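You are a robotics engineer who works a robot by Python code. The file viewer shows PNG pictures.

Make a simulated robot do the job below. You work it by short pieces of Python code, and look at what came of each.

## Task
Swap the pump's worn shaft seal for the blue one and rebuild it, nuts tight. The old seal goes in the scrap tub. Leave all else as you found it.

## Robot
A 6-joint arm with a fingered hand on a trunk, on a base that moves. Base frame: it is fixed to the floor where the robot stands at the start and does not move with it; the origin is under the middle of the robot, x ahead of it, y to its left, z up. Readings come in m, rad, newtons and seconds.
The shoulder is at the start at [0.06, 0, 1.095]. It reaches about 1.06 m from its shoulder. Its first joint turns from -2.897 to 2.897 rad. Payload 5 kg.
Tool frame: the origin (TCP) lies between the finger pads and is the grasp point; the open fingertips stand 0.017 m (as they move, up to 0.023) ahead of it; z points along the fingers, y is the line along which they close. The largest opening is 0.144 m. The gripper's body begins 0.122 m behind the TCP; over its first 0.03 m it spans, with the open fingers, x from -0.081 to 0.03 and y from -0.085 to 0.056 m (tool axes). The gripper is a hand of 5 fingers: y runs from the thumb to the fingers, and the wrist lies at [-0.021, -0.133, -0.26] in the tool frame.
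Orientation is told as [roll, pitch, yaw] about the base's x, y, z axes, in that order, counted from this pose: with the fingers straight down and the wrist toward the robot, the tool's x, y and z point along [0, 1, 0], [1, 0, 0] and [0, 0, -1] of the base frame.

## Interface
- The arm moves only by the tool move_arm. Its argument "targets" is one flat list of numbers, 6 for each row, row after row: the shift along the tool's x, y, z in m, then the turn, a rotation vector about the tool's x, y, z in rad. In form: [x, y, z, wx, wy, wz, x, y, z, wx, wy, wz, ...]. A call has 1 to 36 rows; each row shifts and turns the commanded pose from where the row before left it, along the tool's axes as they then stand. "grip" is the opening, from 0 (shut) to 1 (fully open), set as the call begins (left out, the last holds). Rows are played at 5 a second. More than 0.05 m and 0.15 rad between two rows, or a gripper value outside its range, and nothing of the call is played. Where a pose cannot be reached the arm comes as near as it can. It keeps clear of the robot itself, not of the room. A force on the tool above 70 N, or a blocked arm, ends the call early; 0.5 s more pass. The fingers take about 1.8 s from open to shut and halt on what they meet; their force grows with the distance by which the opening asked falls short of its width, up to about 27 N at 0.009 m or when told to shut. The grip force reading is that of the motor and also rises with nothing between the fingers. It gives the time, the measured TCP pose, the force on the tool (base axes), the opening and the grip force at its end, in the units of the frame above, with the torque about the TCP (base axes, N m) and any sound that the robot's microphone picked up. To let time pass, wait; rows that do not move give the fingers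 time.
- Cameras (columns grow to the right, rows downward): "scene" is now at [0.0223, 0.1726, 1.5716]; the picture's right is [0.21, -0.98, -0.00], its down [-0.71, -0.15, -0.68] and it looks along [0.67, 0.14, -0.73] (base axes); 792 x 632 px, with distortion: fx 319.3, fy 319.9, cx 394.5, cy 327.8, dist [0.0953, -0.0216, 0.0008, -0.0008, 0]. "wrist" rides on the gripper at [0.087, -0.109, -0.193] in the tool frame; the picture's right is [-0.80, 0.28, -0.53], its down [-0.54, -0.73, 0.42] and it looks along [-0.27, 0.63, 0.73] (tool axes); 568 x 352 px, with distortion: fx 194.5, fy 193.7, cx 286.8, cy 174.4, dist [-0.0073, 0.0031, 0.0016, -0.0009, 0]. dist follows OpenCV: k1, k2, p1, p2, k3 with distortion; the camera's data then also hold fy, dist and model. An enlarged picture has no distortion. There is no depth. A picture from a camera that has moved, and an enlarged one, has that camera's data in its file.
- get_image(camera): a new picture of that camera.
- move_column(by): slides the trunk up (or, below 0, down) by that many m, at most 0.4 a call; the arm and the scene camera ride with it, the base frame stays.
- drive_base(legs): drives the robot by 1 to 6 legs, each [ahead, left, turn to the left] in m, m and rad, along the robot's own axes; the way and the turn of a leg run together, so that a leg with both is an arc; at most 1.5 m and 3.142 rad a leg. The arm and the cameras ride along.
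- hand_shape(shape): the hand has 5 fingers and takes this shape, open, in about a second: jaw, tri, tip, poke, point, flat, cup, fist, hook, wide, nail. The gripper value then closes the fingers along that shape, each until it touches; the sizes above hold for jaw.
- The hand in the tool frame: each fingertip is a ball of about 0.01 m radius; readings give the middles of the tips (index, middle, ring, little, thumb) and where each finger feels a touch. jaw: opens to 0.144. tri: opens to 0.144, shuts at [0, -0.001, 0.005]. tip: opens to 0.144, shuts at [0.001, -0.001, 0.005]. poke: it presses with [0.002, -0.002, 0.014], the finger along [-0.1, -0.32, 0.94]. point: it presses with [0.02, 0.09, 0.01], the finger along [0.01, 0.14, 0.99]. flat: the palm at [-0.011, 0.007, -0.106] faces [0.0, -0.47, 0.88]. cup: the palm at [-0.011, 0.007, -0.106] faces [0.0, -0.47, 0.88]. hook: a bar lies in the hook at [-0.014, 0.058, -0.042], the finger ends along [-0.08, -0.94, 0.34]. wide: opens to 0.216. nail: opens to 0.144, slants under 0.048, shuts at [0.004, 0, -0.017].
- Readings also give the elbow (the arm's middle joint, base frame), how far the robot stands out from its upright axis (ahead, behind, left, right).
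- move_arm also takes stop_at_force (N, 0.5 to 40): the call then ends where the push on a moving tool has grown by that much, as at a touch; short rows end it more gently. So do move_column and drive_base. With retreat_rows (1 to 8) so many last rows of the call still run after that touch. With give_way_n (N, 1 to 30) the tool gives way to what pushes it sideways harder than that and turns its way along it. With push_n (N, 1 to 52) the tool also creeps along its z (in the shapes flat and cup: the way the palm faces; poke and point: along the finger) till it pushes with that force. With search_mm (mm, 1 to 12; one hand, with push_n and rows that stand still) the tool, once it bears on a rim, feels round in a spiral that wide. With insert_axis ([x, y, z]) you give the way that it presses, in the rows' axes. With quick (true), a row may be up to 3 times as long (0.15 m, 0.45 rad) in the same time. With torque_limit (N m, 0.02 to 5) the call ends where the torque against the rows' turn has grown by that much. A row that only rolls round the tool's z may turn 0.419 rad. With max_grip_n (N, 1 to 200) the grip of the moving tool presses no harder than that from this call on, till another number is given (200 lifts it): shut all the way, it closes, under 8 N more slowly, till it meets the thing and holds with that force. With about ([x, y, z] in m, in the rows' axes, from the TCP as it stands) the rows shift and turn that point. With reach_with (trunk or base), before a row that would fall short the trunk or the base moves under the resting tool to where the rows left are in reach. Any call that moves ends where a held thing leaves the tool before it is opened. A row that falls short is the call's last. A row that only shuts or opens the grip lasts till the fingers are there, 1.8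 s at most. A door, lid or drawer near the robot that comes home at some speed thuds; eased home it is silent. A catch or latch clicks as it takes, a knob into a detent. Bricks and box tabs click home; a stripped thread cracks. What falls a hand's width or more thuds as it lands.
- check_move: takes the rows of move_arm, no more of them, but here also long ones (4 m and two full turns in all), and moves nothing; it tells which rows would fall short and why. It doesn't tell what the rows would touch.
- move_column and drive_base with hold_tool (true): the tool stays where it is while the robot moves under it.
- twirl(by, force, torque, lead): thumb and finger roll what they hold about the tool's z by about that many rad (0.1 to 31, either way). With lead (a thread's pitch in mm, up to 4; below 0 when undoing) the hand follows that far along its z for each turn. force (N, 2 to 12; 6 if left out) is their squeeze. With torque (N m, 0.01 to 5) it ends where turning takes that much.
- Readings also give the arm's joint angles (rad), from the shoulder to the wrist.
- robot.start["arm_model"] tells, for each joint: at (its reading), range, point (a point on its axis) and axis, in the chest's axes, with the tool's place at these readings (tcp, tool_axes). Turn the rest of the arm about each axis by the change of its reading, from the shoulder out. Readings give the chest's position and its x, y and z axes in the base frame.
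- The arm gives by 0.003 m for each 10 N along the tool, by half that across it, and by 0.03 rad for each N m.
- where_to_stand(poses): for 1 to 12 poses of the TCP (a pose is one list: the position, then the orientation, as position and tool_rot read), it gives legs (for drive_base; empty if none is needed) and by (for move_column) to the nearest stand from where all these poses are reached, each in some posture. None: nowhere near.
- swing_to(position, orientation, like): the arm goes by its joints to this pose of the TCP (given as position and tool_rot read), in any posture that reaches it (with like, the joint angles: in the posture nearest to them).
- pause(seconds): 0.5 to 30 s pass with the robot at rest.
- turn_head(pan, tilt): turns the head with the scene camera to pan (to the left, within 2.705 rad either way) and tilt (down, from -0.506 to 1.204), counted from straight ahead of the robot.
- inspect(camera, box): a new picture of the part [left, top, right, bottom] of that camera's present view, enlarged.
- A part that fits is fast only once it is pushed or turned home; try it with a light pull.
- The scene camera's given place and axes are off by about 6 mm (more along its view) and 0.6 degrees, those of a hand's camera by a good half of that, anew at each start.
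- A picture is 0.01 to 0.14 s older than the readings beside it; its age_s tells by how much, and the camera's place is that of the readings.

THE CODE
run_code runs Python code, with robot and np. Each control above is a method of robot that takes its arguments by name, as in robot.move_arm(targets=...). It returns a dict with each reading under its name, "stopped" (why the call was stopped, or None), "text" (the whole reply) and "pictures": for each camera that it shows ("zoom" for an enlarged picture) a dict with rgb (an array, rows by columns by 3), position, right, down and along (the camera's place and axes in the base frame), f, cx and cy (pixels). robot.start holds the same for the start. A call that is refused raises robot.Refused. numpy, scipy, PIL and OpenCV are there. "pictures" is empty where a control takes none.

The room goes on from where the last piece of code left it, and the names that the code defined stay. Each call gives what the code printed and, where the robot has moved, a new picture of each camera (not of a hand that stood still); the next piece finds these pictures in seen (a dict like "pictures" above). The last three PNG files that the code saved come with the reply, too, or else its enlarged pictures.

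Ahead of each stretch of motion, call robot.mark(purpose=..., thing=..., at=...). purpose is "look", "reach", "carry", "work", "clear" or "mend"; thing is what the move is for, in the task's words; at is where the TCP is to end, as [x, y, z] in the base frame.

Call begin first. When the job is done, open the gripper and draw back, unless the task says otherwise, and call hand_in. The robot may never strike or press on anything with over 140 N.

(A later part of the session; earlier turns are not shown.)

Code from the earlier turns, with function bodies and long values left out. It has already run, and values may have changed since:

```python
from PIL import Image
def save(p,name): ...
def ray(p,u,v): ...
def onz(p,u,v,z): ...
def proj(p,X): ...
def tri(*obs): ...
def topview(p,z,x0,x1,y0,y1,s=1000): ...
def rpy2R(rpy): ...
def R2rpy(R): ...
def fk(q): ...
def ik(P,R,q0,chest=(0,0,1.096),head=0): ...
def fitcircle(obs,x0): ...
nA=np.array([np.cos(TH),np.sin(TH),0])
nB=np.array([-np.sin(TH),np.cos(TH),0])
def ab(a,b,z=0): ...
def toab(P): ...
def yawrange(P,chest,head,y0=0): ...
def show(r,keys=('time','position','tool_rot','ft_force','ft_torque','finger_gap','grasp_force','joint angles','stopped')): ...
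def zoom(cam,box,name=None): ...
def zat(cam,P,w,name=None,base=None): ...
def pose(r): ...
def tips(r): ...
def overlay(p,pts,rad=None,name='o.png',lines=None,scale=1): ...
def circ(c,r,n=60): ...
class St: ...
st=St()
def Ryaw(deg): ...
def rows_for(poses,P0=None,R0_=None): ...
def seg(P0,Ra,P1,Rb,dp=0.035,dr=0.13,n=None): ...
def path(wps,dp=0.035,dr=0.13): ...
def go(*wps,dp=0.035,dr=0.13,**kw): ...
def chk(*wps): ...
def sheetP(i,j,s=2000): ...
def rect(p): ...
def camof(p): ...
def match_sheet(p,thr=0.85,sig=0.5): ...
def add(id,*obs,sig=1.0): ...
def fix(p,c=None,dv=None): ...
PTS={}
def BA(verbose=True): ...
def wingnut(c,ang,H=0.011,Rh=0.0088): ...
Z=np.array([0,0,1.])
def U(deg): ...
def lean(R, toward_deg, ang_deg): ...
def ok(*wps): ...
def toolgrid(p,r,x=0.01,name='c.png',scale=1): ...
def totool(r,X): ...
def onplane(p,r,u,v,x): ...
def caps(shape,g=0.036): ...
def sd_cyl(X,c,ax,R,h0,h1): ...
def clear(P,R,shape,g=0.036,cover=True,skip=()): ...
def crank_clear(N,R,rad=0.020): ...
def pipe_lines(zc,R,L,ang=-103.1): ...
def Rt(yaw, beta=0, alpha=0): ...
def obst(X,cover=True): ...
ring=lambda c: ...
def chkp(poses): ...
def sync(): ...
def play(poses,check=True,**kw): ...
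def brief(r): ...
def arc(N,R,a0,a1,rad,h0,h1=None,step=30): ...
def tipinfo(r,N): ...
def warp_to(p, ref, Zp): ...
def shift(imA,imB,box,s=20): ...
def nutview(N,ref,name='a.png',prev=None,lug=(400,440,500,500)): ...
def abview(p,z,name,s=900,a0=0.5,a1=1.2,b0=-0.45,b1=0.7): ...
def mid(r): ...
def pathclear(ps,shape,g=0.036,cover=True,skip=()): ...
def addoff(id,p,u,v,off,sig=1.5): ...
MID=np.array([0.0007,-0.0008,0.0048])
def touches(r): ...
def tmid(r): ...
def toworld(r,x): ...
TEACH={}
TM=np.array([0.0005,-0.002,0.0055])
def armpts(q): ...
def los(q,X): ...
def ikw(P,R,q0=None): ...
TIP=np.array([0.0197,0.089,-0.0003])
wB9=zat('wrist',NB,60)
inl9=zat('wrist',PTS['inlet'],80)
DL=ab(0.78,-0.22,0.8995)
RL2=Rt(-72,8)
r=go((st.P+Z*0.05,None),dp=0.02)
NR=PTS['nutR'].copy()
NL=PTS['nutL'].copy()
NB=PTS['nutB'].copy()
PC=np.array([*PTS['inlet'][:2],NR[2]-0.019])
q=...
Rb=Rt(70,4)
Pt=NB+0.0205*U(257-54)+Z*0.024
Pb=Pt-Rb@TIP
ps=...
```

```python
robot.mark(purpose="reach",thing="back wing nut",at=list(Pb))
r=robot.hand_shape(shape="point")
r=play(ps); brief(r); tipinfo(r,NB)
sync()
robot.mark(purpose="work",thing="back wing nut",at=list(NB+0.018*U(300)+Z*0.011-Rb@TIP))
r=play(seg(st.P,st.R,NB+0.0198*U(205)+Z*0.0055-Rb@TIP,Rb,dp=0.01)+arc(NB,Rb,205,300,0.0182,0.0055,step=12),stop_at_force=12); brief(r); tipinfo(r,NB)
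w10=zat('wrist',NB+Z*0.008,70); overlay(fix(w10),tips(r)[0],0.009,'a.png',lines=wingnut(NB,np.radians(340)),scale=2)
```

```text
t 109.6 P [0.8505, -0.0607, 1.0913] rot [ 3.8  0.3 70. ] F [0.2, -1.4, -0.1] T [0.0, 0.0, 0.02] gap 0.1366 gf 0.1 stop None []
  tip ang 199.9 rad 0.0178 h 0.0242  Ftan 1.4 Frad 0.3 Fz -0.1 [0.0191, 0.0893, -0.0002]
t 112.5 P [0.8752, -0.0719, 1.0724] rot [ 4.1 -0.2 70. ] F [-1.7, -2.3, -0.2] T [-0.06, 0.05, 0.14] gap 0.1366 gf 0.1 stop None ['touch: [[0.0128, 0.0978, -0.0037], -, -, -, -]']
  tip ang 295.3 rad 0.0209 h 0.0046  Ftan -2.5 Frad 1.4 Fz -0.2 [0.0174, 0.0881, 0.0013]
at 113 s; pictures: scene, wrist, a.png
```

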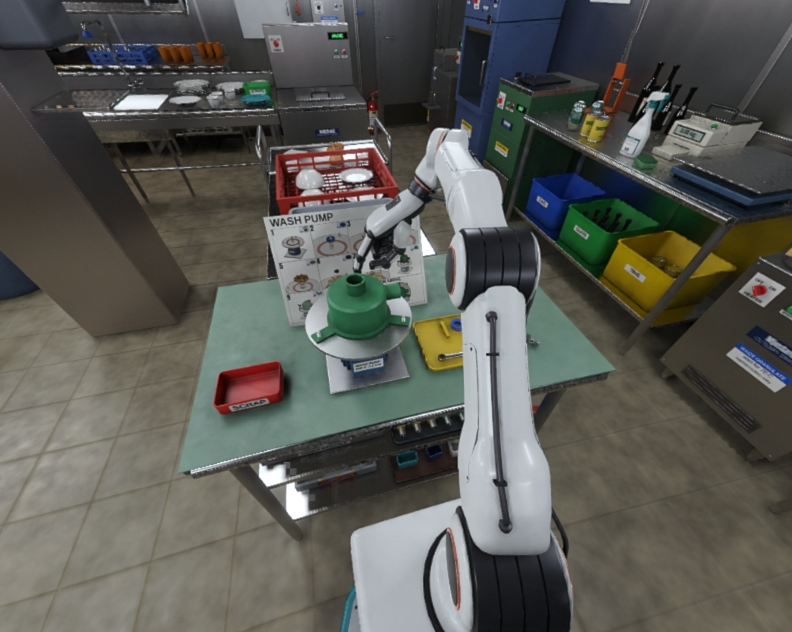

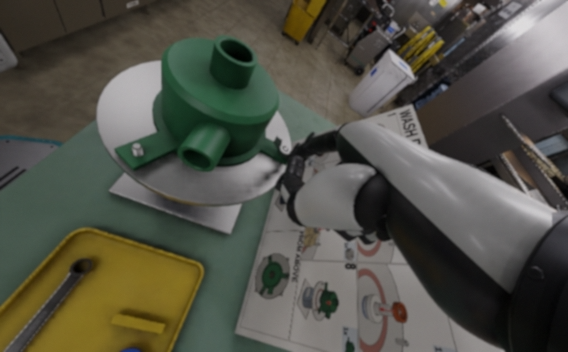

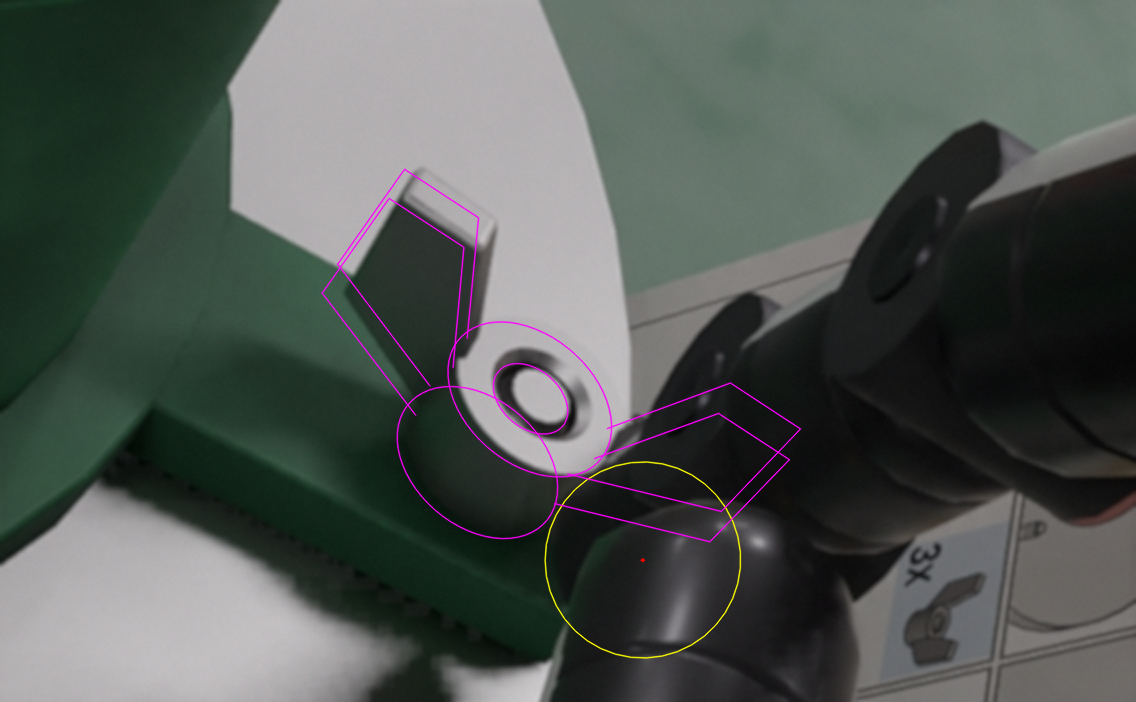

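```python
add('nutB',(w10,539/2,396/2),sig=1)
wR10=zat('wrist',NR,50); overlay(fix(wR10),NR,None,'b.png',scale=2)
wk10=zoom('wrist',[20,235,140,320]); Image.fromarray(wk10['rgb']).resize((1136,702),Image.BICUBIC).save('c.png')
NBc=NB+np.array([0.0005,0.0003,0])
r=play(arc(NBc,Rb,300,2077-180,0.018,0.0058,0.0108,step=26)+arc(NBc,Rb,2077-180,2077,0.018,0.0108,0.0108,step=18)); brief(r); tipinfo(r,NB)
robot.mark(purpose="reach",thing="back wing nut",at=list(NB+Z*0.008))
P=NB+0.021*U(265)+Z*0.03-Rb@TIP
r=go((P,Rb,0.015),(P+Z*0.035+nA*0.005,Rb)); brief(r)
w=zat('wrist',NB+Z*0.008,70); overlay(fix(w),tips(r)[0],0.009,'a.png',lines=wingnut(NB+Z*0.0052,np.radians(325)),scale=2)
```

```text
t 128.5 P [0.8703, -0.0725, 1.0764] rot [ 4.1 -0.2 69.8] F [0.0, 0.2, -0.1] T [0.04, 0.03, 0.01] gap 0.1362 gf 0.0 stop None []
  tip ang 278.8 rad 0.0186 h 0.0104  Ftan 0.0 Frad -0.2 Fz -0.1 [0.0193, 0.0887, -0.0003]
t 129.7 P [0.8709, -0.0751, 1.1284] rot [ 3.9 -0.3 69.9] F [-0.1, 0.2, -0.8] T [0.03, -0.04, -0.02] gap 0.1362 gf 0.1 stop None []
at 130 s; pictures: scene, wrist, b.png, c.png, a.png
```

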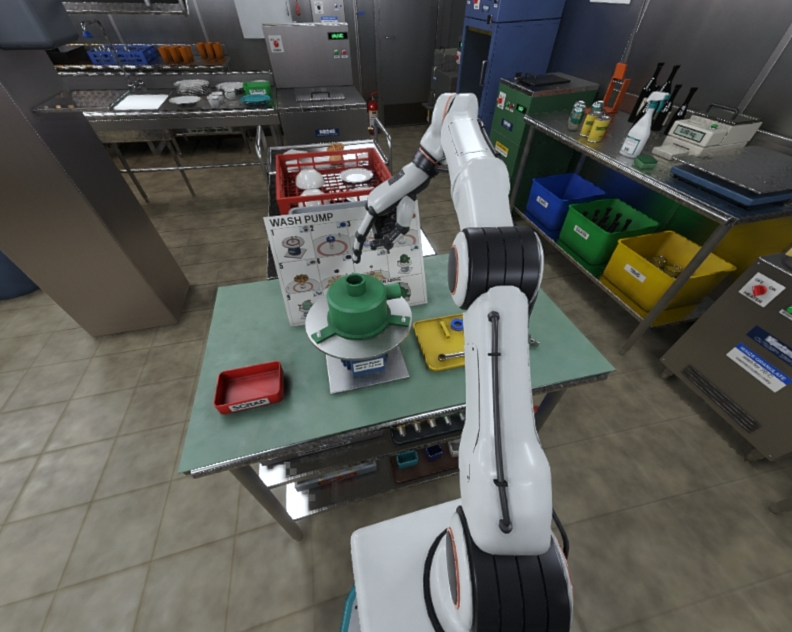

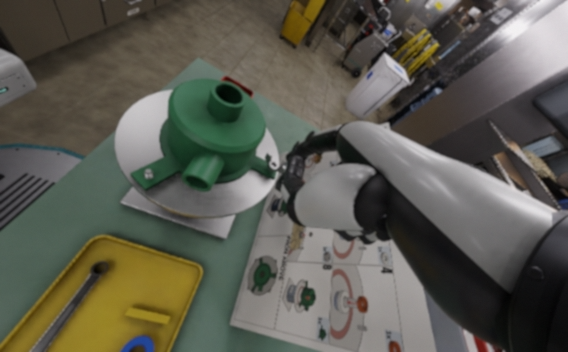

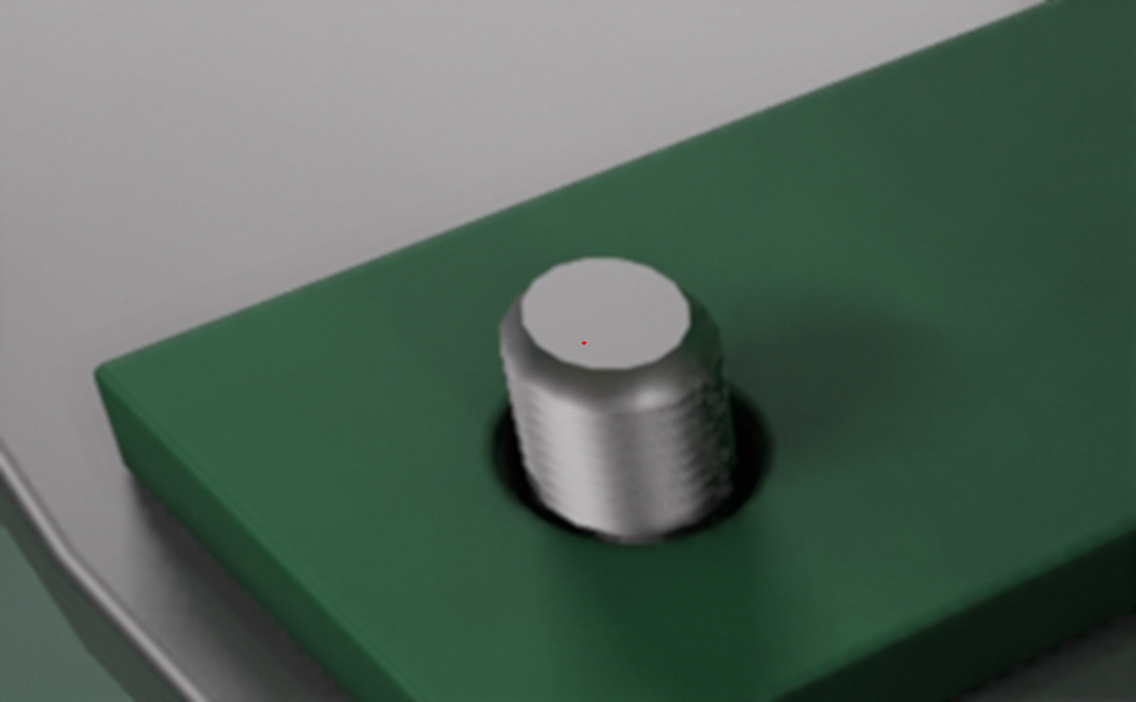

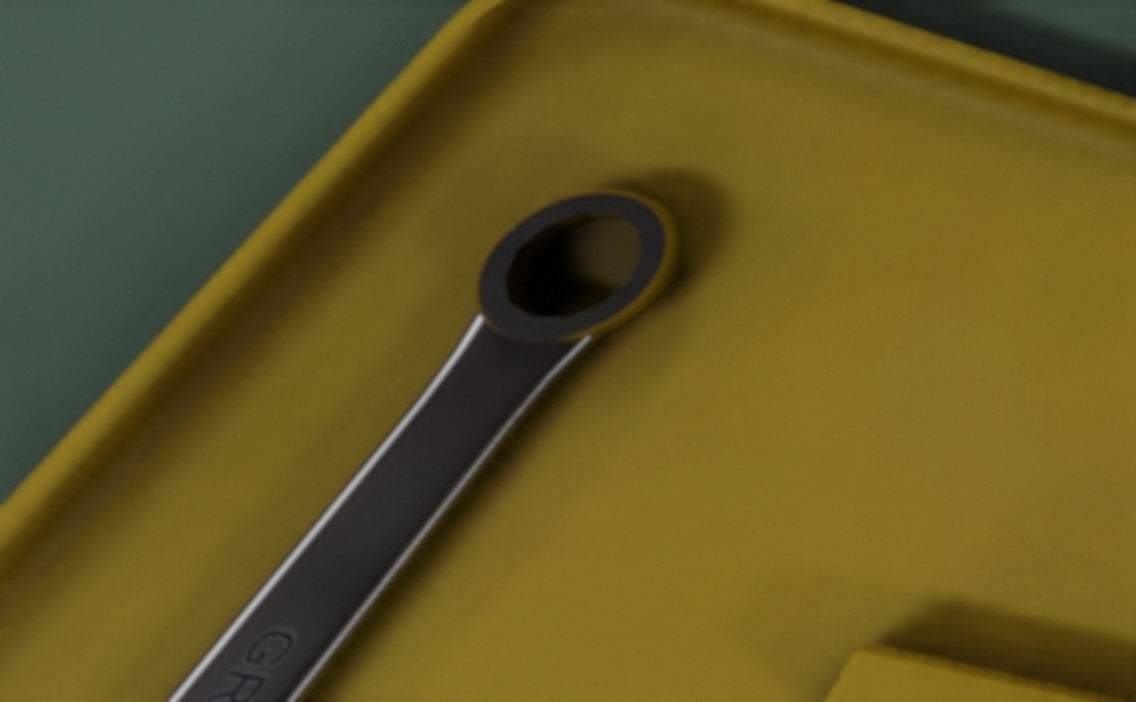

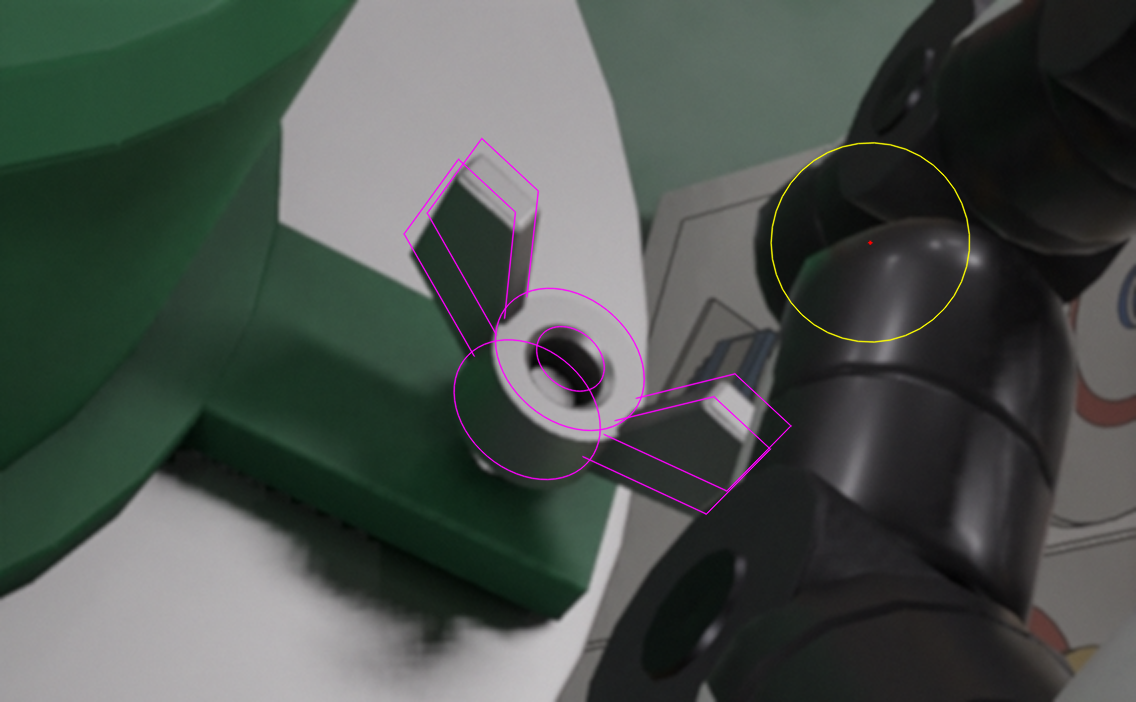

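```python
add('nutR',(wR10,606/2,313/2),sig=2); add('ring',(wk10,574/2,266/2),sig=1.5)
BA(False)
NR=PTS['nutR'].copy(); NL=PTS['nutL'].copy(); NB=PTS['nutB'].copy(); PC=np.array([*PTS['inlet'][:2],NR[2]-0.019]); print(NR,NL,NB,PC,PTS['ring'])
sync()
RpB=Rt(55,4); G=NB+Z*(0.0052-0.0015)
print('open here',clear(st.P,st.R,'tip',0.144))
ps=path([(G-RpB@TM+Z*0.06+nA*0.005,RpB,0.018),(G-RpB@TM+Z*0.022,RpB,0.014)])
cl=[clear(P,R,'tip',g)[0] for (P,R),g in zip(ps,np.maximum(0.04,0.144-0.014*np.arange(len(ps))))]; print(cl)
assert min(cl)>0.008
r=robot.hand_shape(shape="tip")
r=play(ps,grip=0.26); brief(r); print(mid(r),G)
w11=zat('wrist',NB+Z*0.012,90); overlay(fix(w11),tips(r)[[0,4]],0.009,'a.png',lines=wingnut(NB+Z*0.0052,np.radians(325)),scale=2)
```

```text
big inlet wrist 203 46 [ 2.6 -0.3]
  big nutL wrist 20 88 [4.1 0.7]
{'scene': array([-0.0014, -0.0008, -0.0051, -0.0037, -0.0061,  0.0084]), 'wrist': array([-0.0005, -0.    , -0.0003, -0.0002, -0.0015,  0.0007])} [0.0011 0.0014 0.0015 0.0016 0.0015 0.0015 0.0007 0.0008 0.0012 0.0012 0.0012 0.0013] rms 0.4584129021906027
[ 0.7112 -0.022   1.0683] [0.7567 0.1647 1.0681] [0.8801 0.0354 1.0686] [0.777  0.0608 1.0493] [ 0.6708 -0.1178  0.9134]
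open here (0.0575, 'cover')
[0.0564, 0.0559, 0.0556, 0.0552, 0.0508, 0.0367, 0.0266, 0.0252, 0.0239, 0.0223]
t 133.2 P [0.8808, 0.0344, 1.1005] rot [ 4.1  0.3 54.9] F [0.2, 0.0, -0.2] T [-0.01, -0.02, 0.03] gap 0.0395 gf 0.1 stop None []
[0.8799 0.0338 1.0957] [0.8801 0.0354 1.0723]
at 133 s; pictures: scene, wrist, a.png
```

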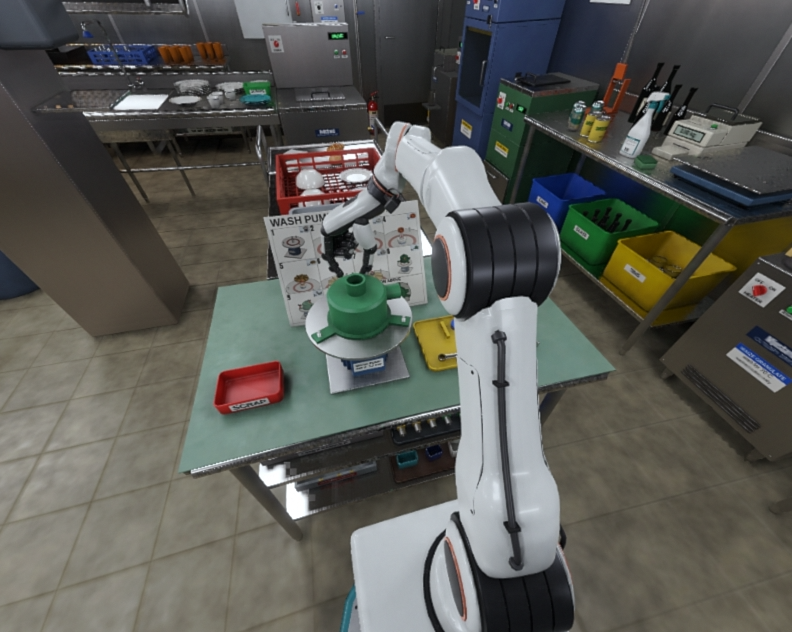

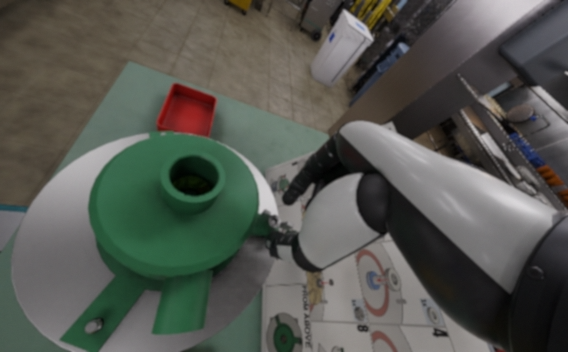

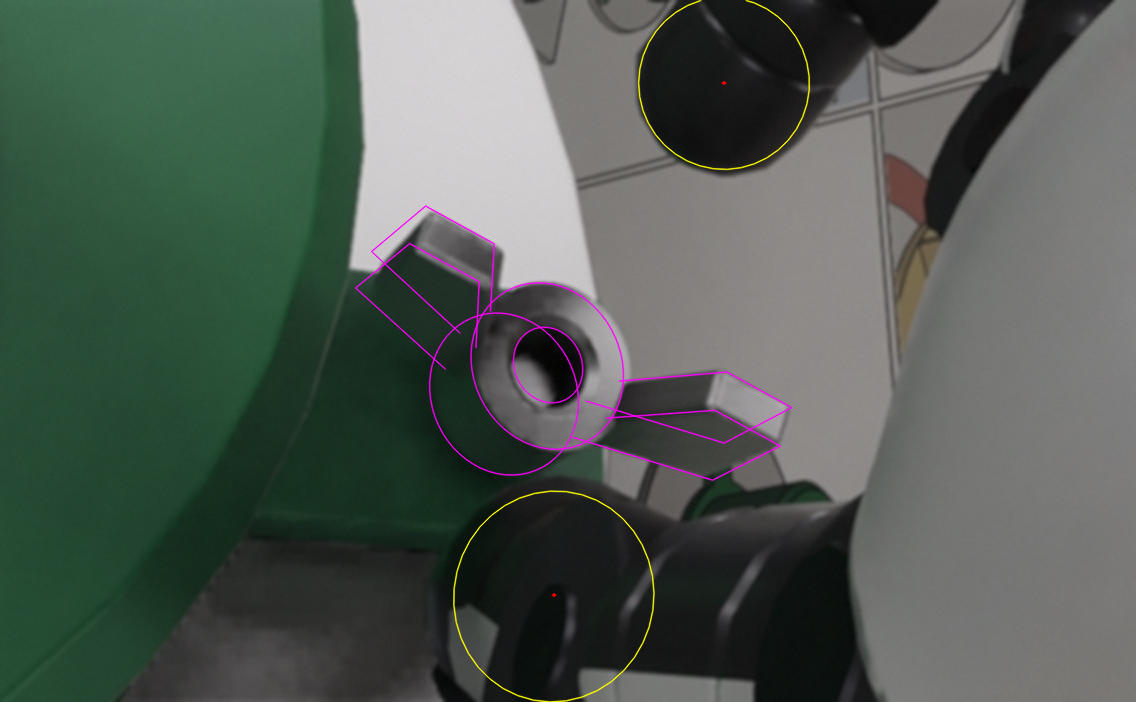

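```python
r11=r; h11=zoom('scene',[305,195,415,290]); toolgrid(h11,r11,0.005,'b.png')
inl11=zat('wrist',PTS['inlet'],90); overlay(fix(inl11),PTS['inlet'],None,'c.png',lines=[circ(PTS['inlet'],0.022),circ(PTS['inlet'],0.0178)],scale=2)
sync()
r=go((G-RpB@TM,RpB),dp=0.01,stop_at_force=4); brief(r)
r=play([(st.P,st.R)],grip=0,max_grip_n=8); brief(r); TEACH['B_stud']=r; print(toworld(r,tmid(r)),NB)
DB=ab(0.71,-0.305,0.8995)
robot.mark(purpose="carry",thing="back wing nut",at=list(DB+Z*0.017))
r=go((st.P+Z*0.015,None),dp=0.004,stop_at_force=4); brief(r); print(tmid(r))
w=zat('wrist',NB+Z*0.022,90,'a.png')
```

```text
t 135.2 P [0.8826, 0.037, 1.0779] rot [ 4.3 -0.2 55.1] F [-0.9, 0.5, 0.0] T [-0.01, 0.03, -0.02] gap 0.0395 gf 0.1 stop None []
t 137.5 P [0.8826, 0.0372, 1.0779] rot [ 4.2 -0.2 55.1] F [0.3, -1.2, 0.0] T [0.02, -0.03, 0.01] gap 0.016 gf 8.2 stop None ['mean force: [-0.09, -0.05, 0.05]', 'touch: [[0.0012, 0.0083, 0.0042], -, -, -, [0.0019, -0.0098, 0.005]]']
[0.8806 0.0377 1.0734] [0.8801 0.0354 1.0686]
t 138.8 P [0.8825, 0.0356, 1.0936] rot [ 4.2 -0.2 55.1] F [0.1, -0.2, -0.2] T [0.0, 0.02, 0.01] gap 0.016 gf 7.6 stop None ['touch: [[0.0007, 0.0085, 0.005], -, -, -, [0.0011, -0.0096, 0.0042]]']
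[ 0.0009 -0.0005  0.0046]
at 139 s; pictures: scene, wrist, b.png, c.png, a.png
```

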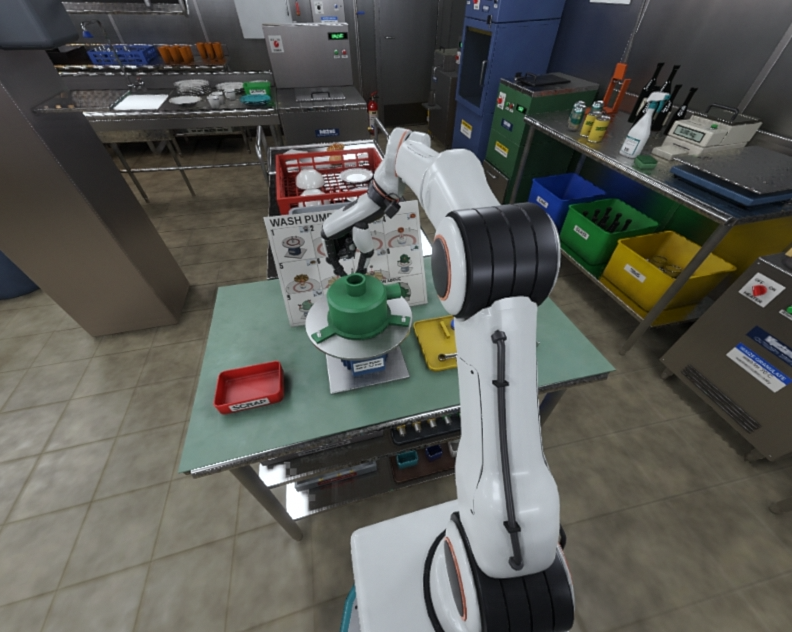

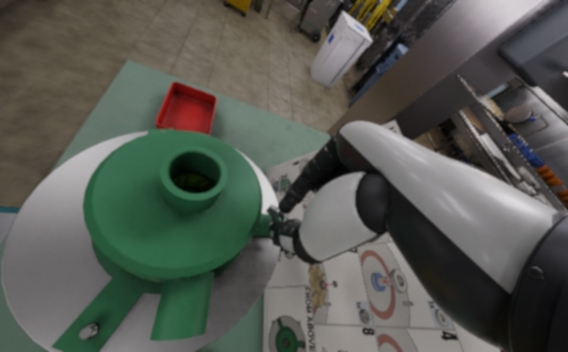

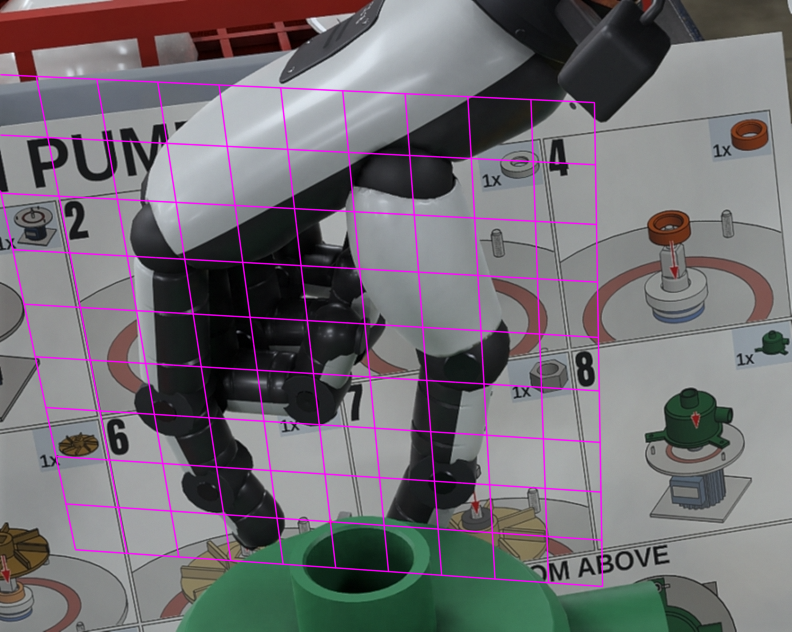

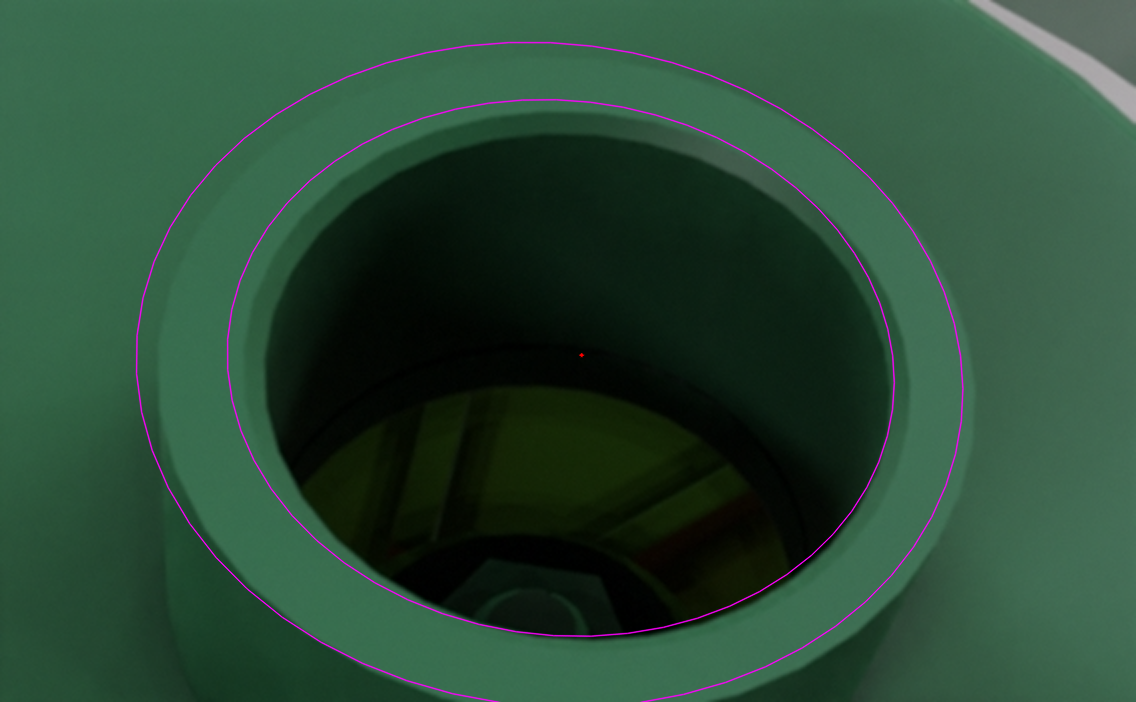

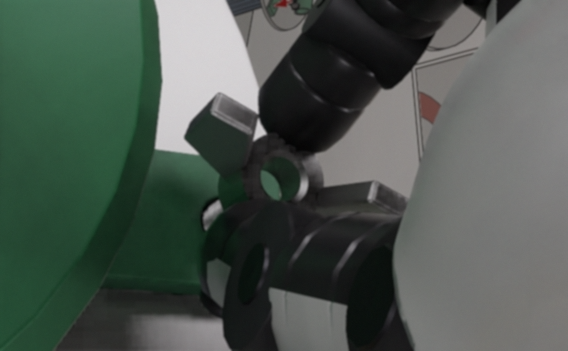

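```python
add('inlet',(inl11,597/2,364/2),sig=2); addoff('nutB',w11,552/2,364/2,Z*0.0052,1.2)
RB2=Rt(-20,4)
ps=path([(st.P+Z*0.035+nA*0.005,None,0.025),(ab(0.85,0.10,1.16),Rt(45,4),0.04),(ab(0.78,-0.14,1.08),Rt(10,4),0.048),(DB+Z*0.08-RB2@TM,RB2,0.048),(DB+Z*0.02-RB2@TM,RB2,0.025)])
print(len(ps),pathclear(ps,'tip',0.012))
r=play(ps); brief(r)
r=go((DB+Z*0.008-RB2@TM,None),dp=0.003,stop_at_force=2); brief(r); print(toworld(r,tmid(r)))
TEACH['B_table']=r
robot.mark(purpose="clear",thing="back wing nut",at=list(st.P+Z*0.07))
r=play([(st.P,st.R)],grip=0.24); brief(r)
r=go((st.P+Z*0.03,None,0.016),(st.P+Z*0.08,None,0.03)); brief(r)
wBt=zat('wrist',toworld(TEACH['B_table'],TM),80,'a.png')
BA(False)
NR=PTS['nutR'].copy(); NL=PTS['nutL'].copy(); NB=PTS['nutB'].copy(); PC=np.array([*PTS['inlet'][:2],NR[2]-0.019]); print(NR,NL,NB,PC,PTS['inlet'])
```

```text
20 (0.0095, 'table')
t 143.9 P [0.6218, -0.4607, 0.923] rot [  4.1   0.  -19.9] F [1.2, 0.3, -0.8] T [-0.02, 0.0, 0.04] gap 0.016 gf 8.2 stop None ['touch: [[-0.0005, 0.0077, 0.004], -, -, -, [0.0017, -0.0102, 0.0049]]']
t 145.3 P [0.6246, -0.4603, 0.9168] rot [  4.1   0.  -19.9] F [-0.3, -0.1, 0.7] T [0.01, -0.02, 0.0] gap 0.016 gf 8.0 stop stopped in row 5: the force on the tool changed by as much as was asked; the commanded pose now lies on the row's line, as far along as the tool got ['touch: [[0.0006, 0.009, 0.0067], -, -, -, [0.0013, -0.0099, 0.005]]', "stopped in row 5: the force on the tool changed by as much as was asked; the commanded pose now lies on the row's line, as far along as the tool got"]
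[ 0.6246 -0.4589  0.911 ]
t 146.8 P [0.6246, -0.4599, 0.917] rot [  4.1   0.1 -19.9] F [0.2, -0.3, 1.2] T [-0.02, -0.01, -0.04] gap 0.041 gf 8.3 stop None ['mean force: [0.04, 0.01, 1.04]', 'touch: [[0.005, 0.0347, 0.0182], -, -, -, [0.0013, -0.0325, 0.0167]]']
t 147.6 P [0.6241, -0.4597, 0.9183] rot [  4.1   0.1 -19.9] F [0.6, 0.9, 0.1] T [-0.03, 0.03, 0.01] gap 0.0336 gf 7.7 stop stopped in row 2: the held thing left the tool; the commanded pose is now the measured one ['stopped in row 2: the held thing left the tool; the commanded pose is now the measured one']
  big inlet wrist 203 46 [ 2.8 -0.2]
  big nutL wrist 20 88 [3.9 0.7]
{'scene': array([-0.0016, -0.0009, -0.0049, -0.0035, -0.0058,  0.0086]), 'wrist': array([-0.0007, -0.0003, -0.0004, -0.0005, -0.001 ,  0.001 ])} [0.0011 0.0014 0.0014 0.0016 0.0015 0.0014 0.0006 0.0007 0.0012 0.0012 0.0011 0.0012] rms 0.45606646619690633
[ 0.7113 -0.022   1.0684] [0.7569 0.1646 1.0682] [0.8803 0.0354 1.0687] [0.7774 0.0607 1.0494] [0.7774 0.0607 1.1595]
at 148 s; pictures: scene, wrist, a.png
```

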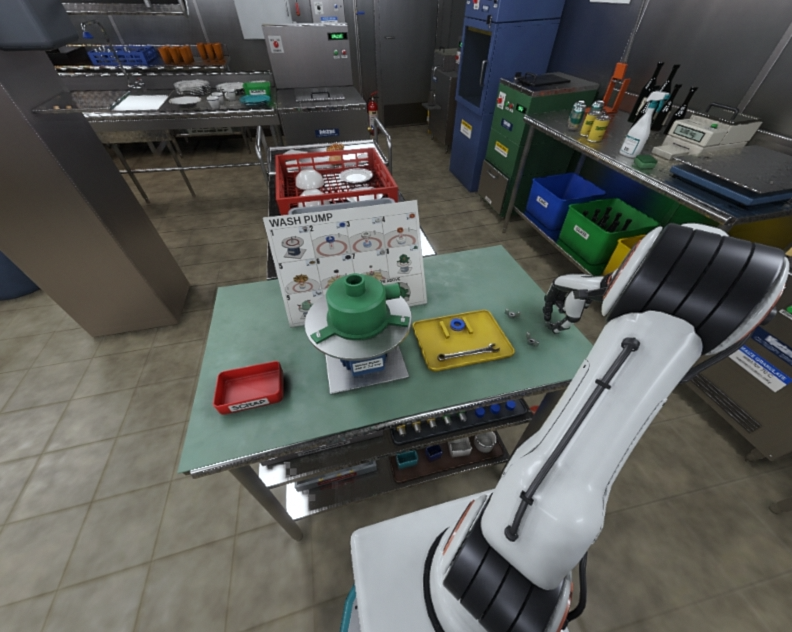

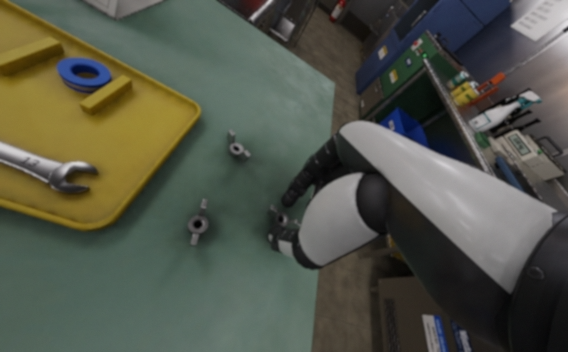

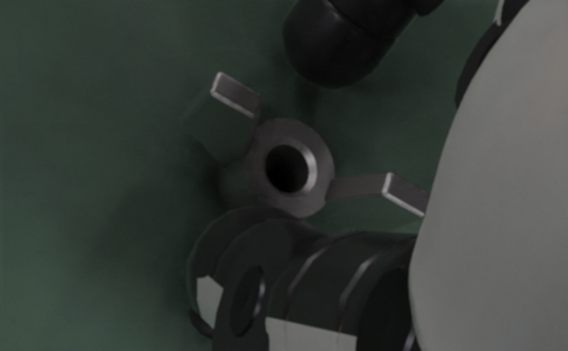

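```python
wn3=zoom('wrist',[170,115,330,265]); save(wn3,'a.png')
sync()
r=go((st.P+Z*0.03,None,0.016),(st.P+Z*0.09,None,0.03)); brief(r)
robot.mark(purpose="reach",thing="pump cover",at=list(PTS['inlet']-Z*0.009))
r=robot.hand_shape(shape="tri"); print(r['fingertips'])
Rc=Ryaw(35)
DC=ab(0.87,0.53,0.8995)
print(chk((PTS['inlet']+Z*0.03,Rc),(PTS['inlet']+Z*0.08,Rc),(DC+Z*0.25,Rc),(DC+Z*0.10,Rc)))
q,e=ikw(PTS['inlet'],Rc,[0.3,0.2,0,1.7,0.2,1.2,-2.0]); print(q,[los(q,N) for N in (NR,NL)])
```

```text
t 148.9 P [0.6252, -0.4596, 1.009] rot [  4.1   0.1 -20. ] F [0.6, -1.2, -0.5] T [0.07, -0.03, 0.01] gap 0.0365 gf 0.0 stop None []
[[0.0109, 0.0762, 0.0061], [-0.0132, 0.0716, 0.006], [-0.035, -0.0095, -0.0778], [-0.0518, -0.0119, -0.0878], [0.0008, -0.081, 0.0028]]
every row is in reach
fingertips at the last pose, as now bent (base frame): [[1.028, 0.376, 0.995], [1.041, 0.356, 0.994], [0.98, 0.285, 1.078], [0.988, 0.27, 1.088], [0.9, 0.272, 0.997]]
[ 0.0594 -0.0292  0.      1.7704  0.2396  1.2271 -1.4467] [np.float64(0.029), np.float64(0.066)]
at 150 s; pictures: scene, wrist, a.png
```

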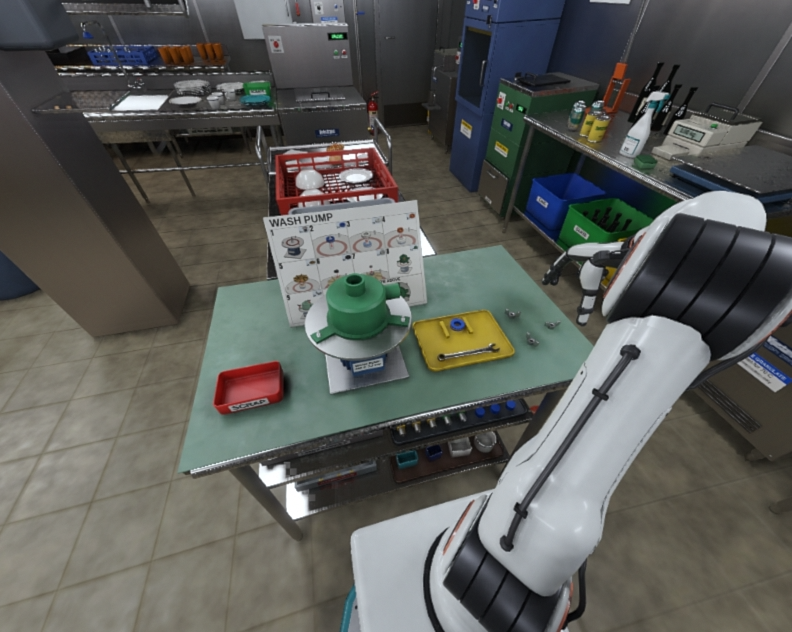

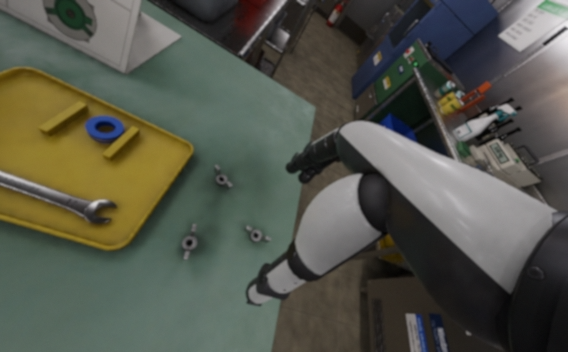

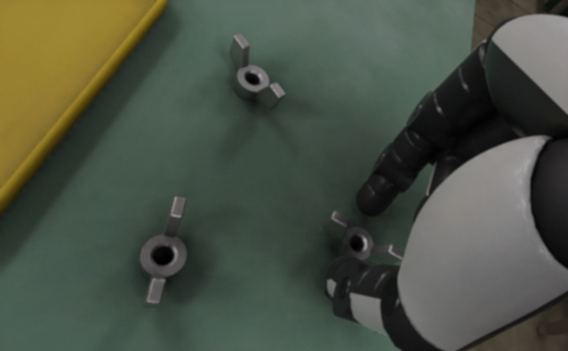

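```python
sync()
IN=PTS['inlet'].copy(); TC=np.array([-0.001,0.0,0.005])
Gc=IN-Z*0.013-Rc@TC
ps=path([(ab(0.74,-0.10,1.16),Rt(5,2),0.048),(Gc+Z*0.065-nB*0.06,Rt(30,0),0.045),(Gc+Z*0.04,Rc,0.03)])
print(len(ps),pathclear(ps,'tip',0.1))
r=play(ps,grip=0.52); brief(r); print(np.array(r['fingertips'])[[0,1,4]])
sync()
r=go((Gc,Rc),dp=0.014,stop_at_force=5); brief(r); print(Gc)
s=zat('scene',IN-Z*0.01,70); overlay(fix(s),tips(r)[[0,1,4]],0.009,'a.png',lines=[circ(IN,0.022)])
w=zat('wrist',IN-Z*0.01,120); overlay(fix(w),tips(r)[[0,1,4]],0.009,'b.png',lines=[circ(IN,0.022)],scale=1.5)
```

```text
16 (0.0294, 'inlet')
t 154.4 P [0.7758, 0.0616, 1.192] rot [ 0.1  0.1 34.8] F [-0.3, 0.6, 0.1] T [0.0, -0.03, 0.01] gap 0.0741 gf 0.1 stop None []
[[ 0.0125  0.0462  0.0061]
 [-0.013   0.0469  0.0065]
 [ 0.0007 -0.0477  0.0037]]
t 156.4 P [0.7758, 0.0609, 1.1513] rot [ 0.1  0.1 35.4] F [0.1, 0.5, -0.4] T [-0.03, 0.01, -0.04] gap 0.0741 gf 0.1 stop None []
[0.7768 0.0615 1.1515]
at 156 s; pictures: scene, wrist, a.png, b.png
```

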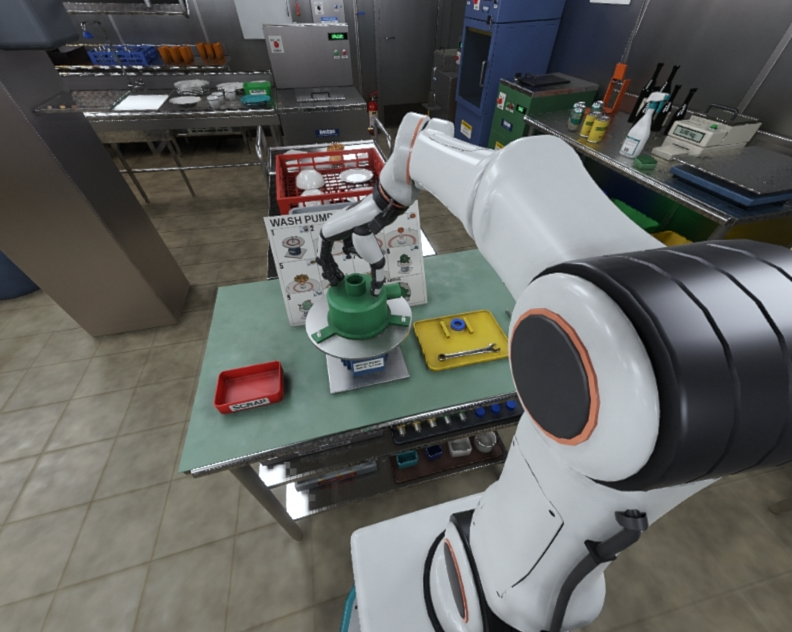

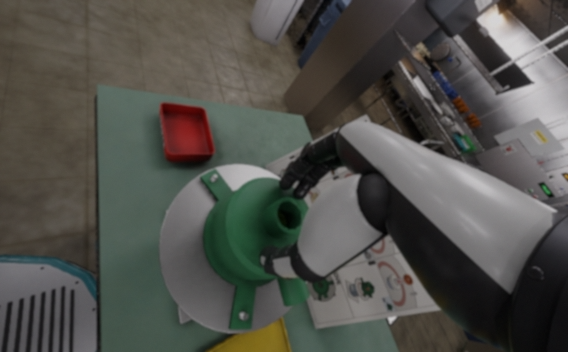

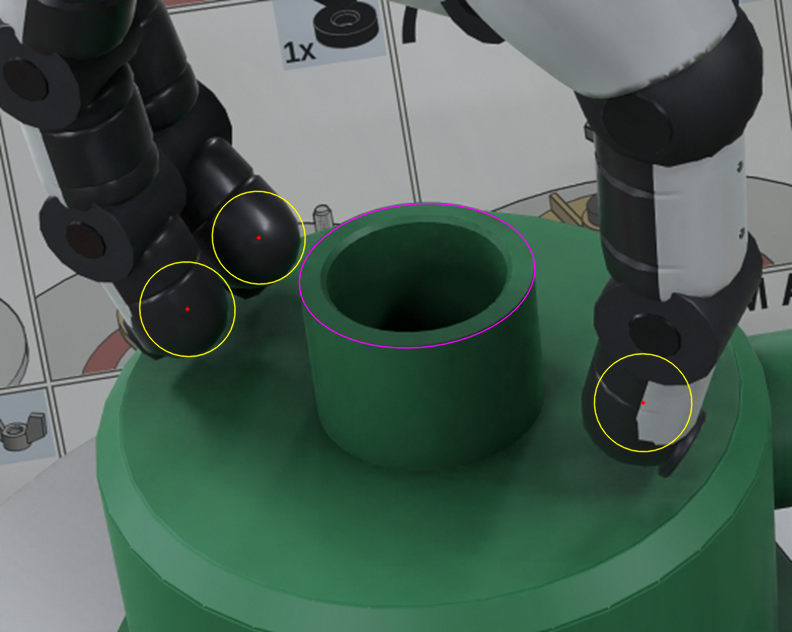

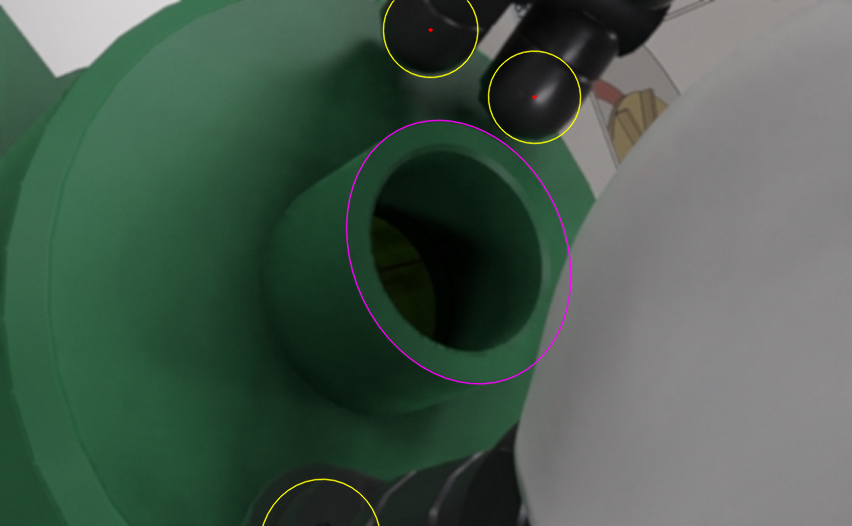

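```python
r=play([(st.P,st.R)],grip=0,max_grip_n=22); brief(r); TEACH['cover_on']=r; print(np.array(r['fingertips'])[[0,1,4]])
cvL0=zat('wrist',NL-Z*0.011,50); cvR0=zat('wrist',NR-Z*0.011,70); cvs0=zoom('scene',[295,265,425,368])
robot.mark(purpose="carry",thing="pump cover",at=list(DC+Z*0.10))
r=go((st.P+Z*0.022,None),dp=0.004,stop_at_force=20); brief(r); print(np.array(r['fingertips'])[[0,1,4]]); TEACH['cover_up']=r
cvL1=zat('wrist',NL+Z*0.005,50); cvR1=zat('wrist',NR+Z*0.005,70); cvs1=zoom('scene',[295,260,425,363],'a.png')
Image.fromarray(np.vstack([np.hstack([cvL0['rgb'],cvR0['rgb']]),np.hstack([cvL1['rgb'],cvR1['rgb']])])).save('b.png')
```

```text
t 158.3 P [0.777, 0.0633, 1.1508] rot [ 0.1  0.1 35.4] F [-0.7, -0.3, 0.6] T [0.03, -0.01, -0.04] gap 0.0328 gf 22.0 stop None ['mean force: [0.12, 0.03, 0.35]', 'touch: [[0.0101, 0.0166, 0.0061], [-0.0098, 0.0196, 0.0046], -, -, [-0.0012, -0.0224, 0.004]]']
[[ 0.0124  0.024   0.0054]
 [-0.0127  0.0262  0.0057]
 [ 0.0006 -0.0307  0.0038]]
t 159.9 P [0.777, 0.0625, 1.1744] rot [ 0.1  0.1 35.4] F [0.8, -0.7, -4.6] T [0.03, 0.0, 0.01] gap 0.0312 gf 22.2 stop None ['touch: [[0.0094, 0.0167, 0.0052], [-0.0089, 0.0199, 0.0063], -, -, [-0.0006, -0.0221, 0.0047]]']
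[[ 0.0124  0.024   0.0054]
 [-0.0138  0.0273  0.0062]
 [ 0.0006 -0.0307  0.0038]]
at 160 s; pictures: scene, wrist, a.png, b.png
```

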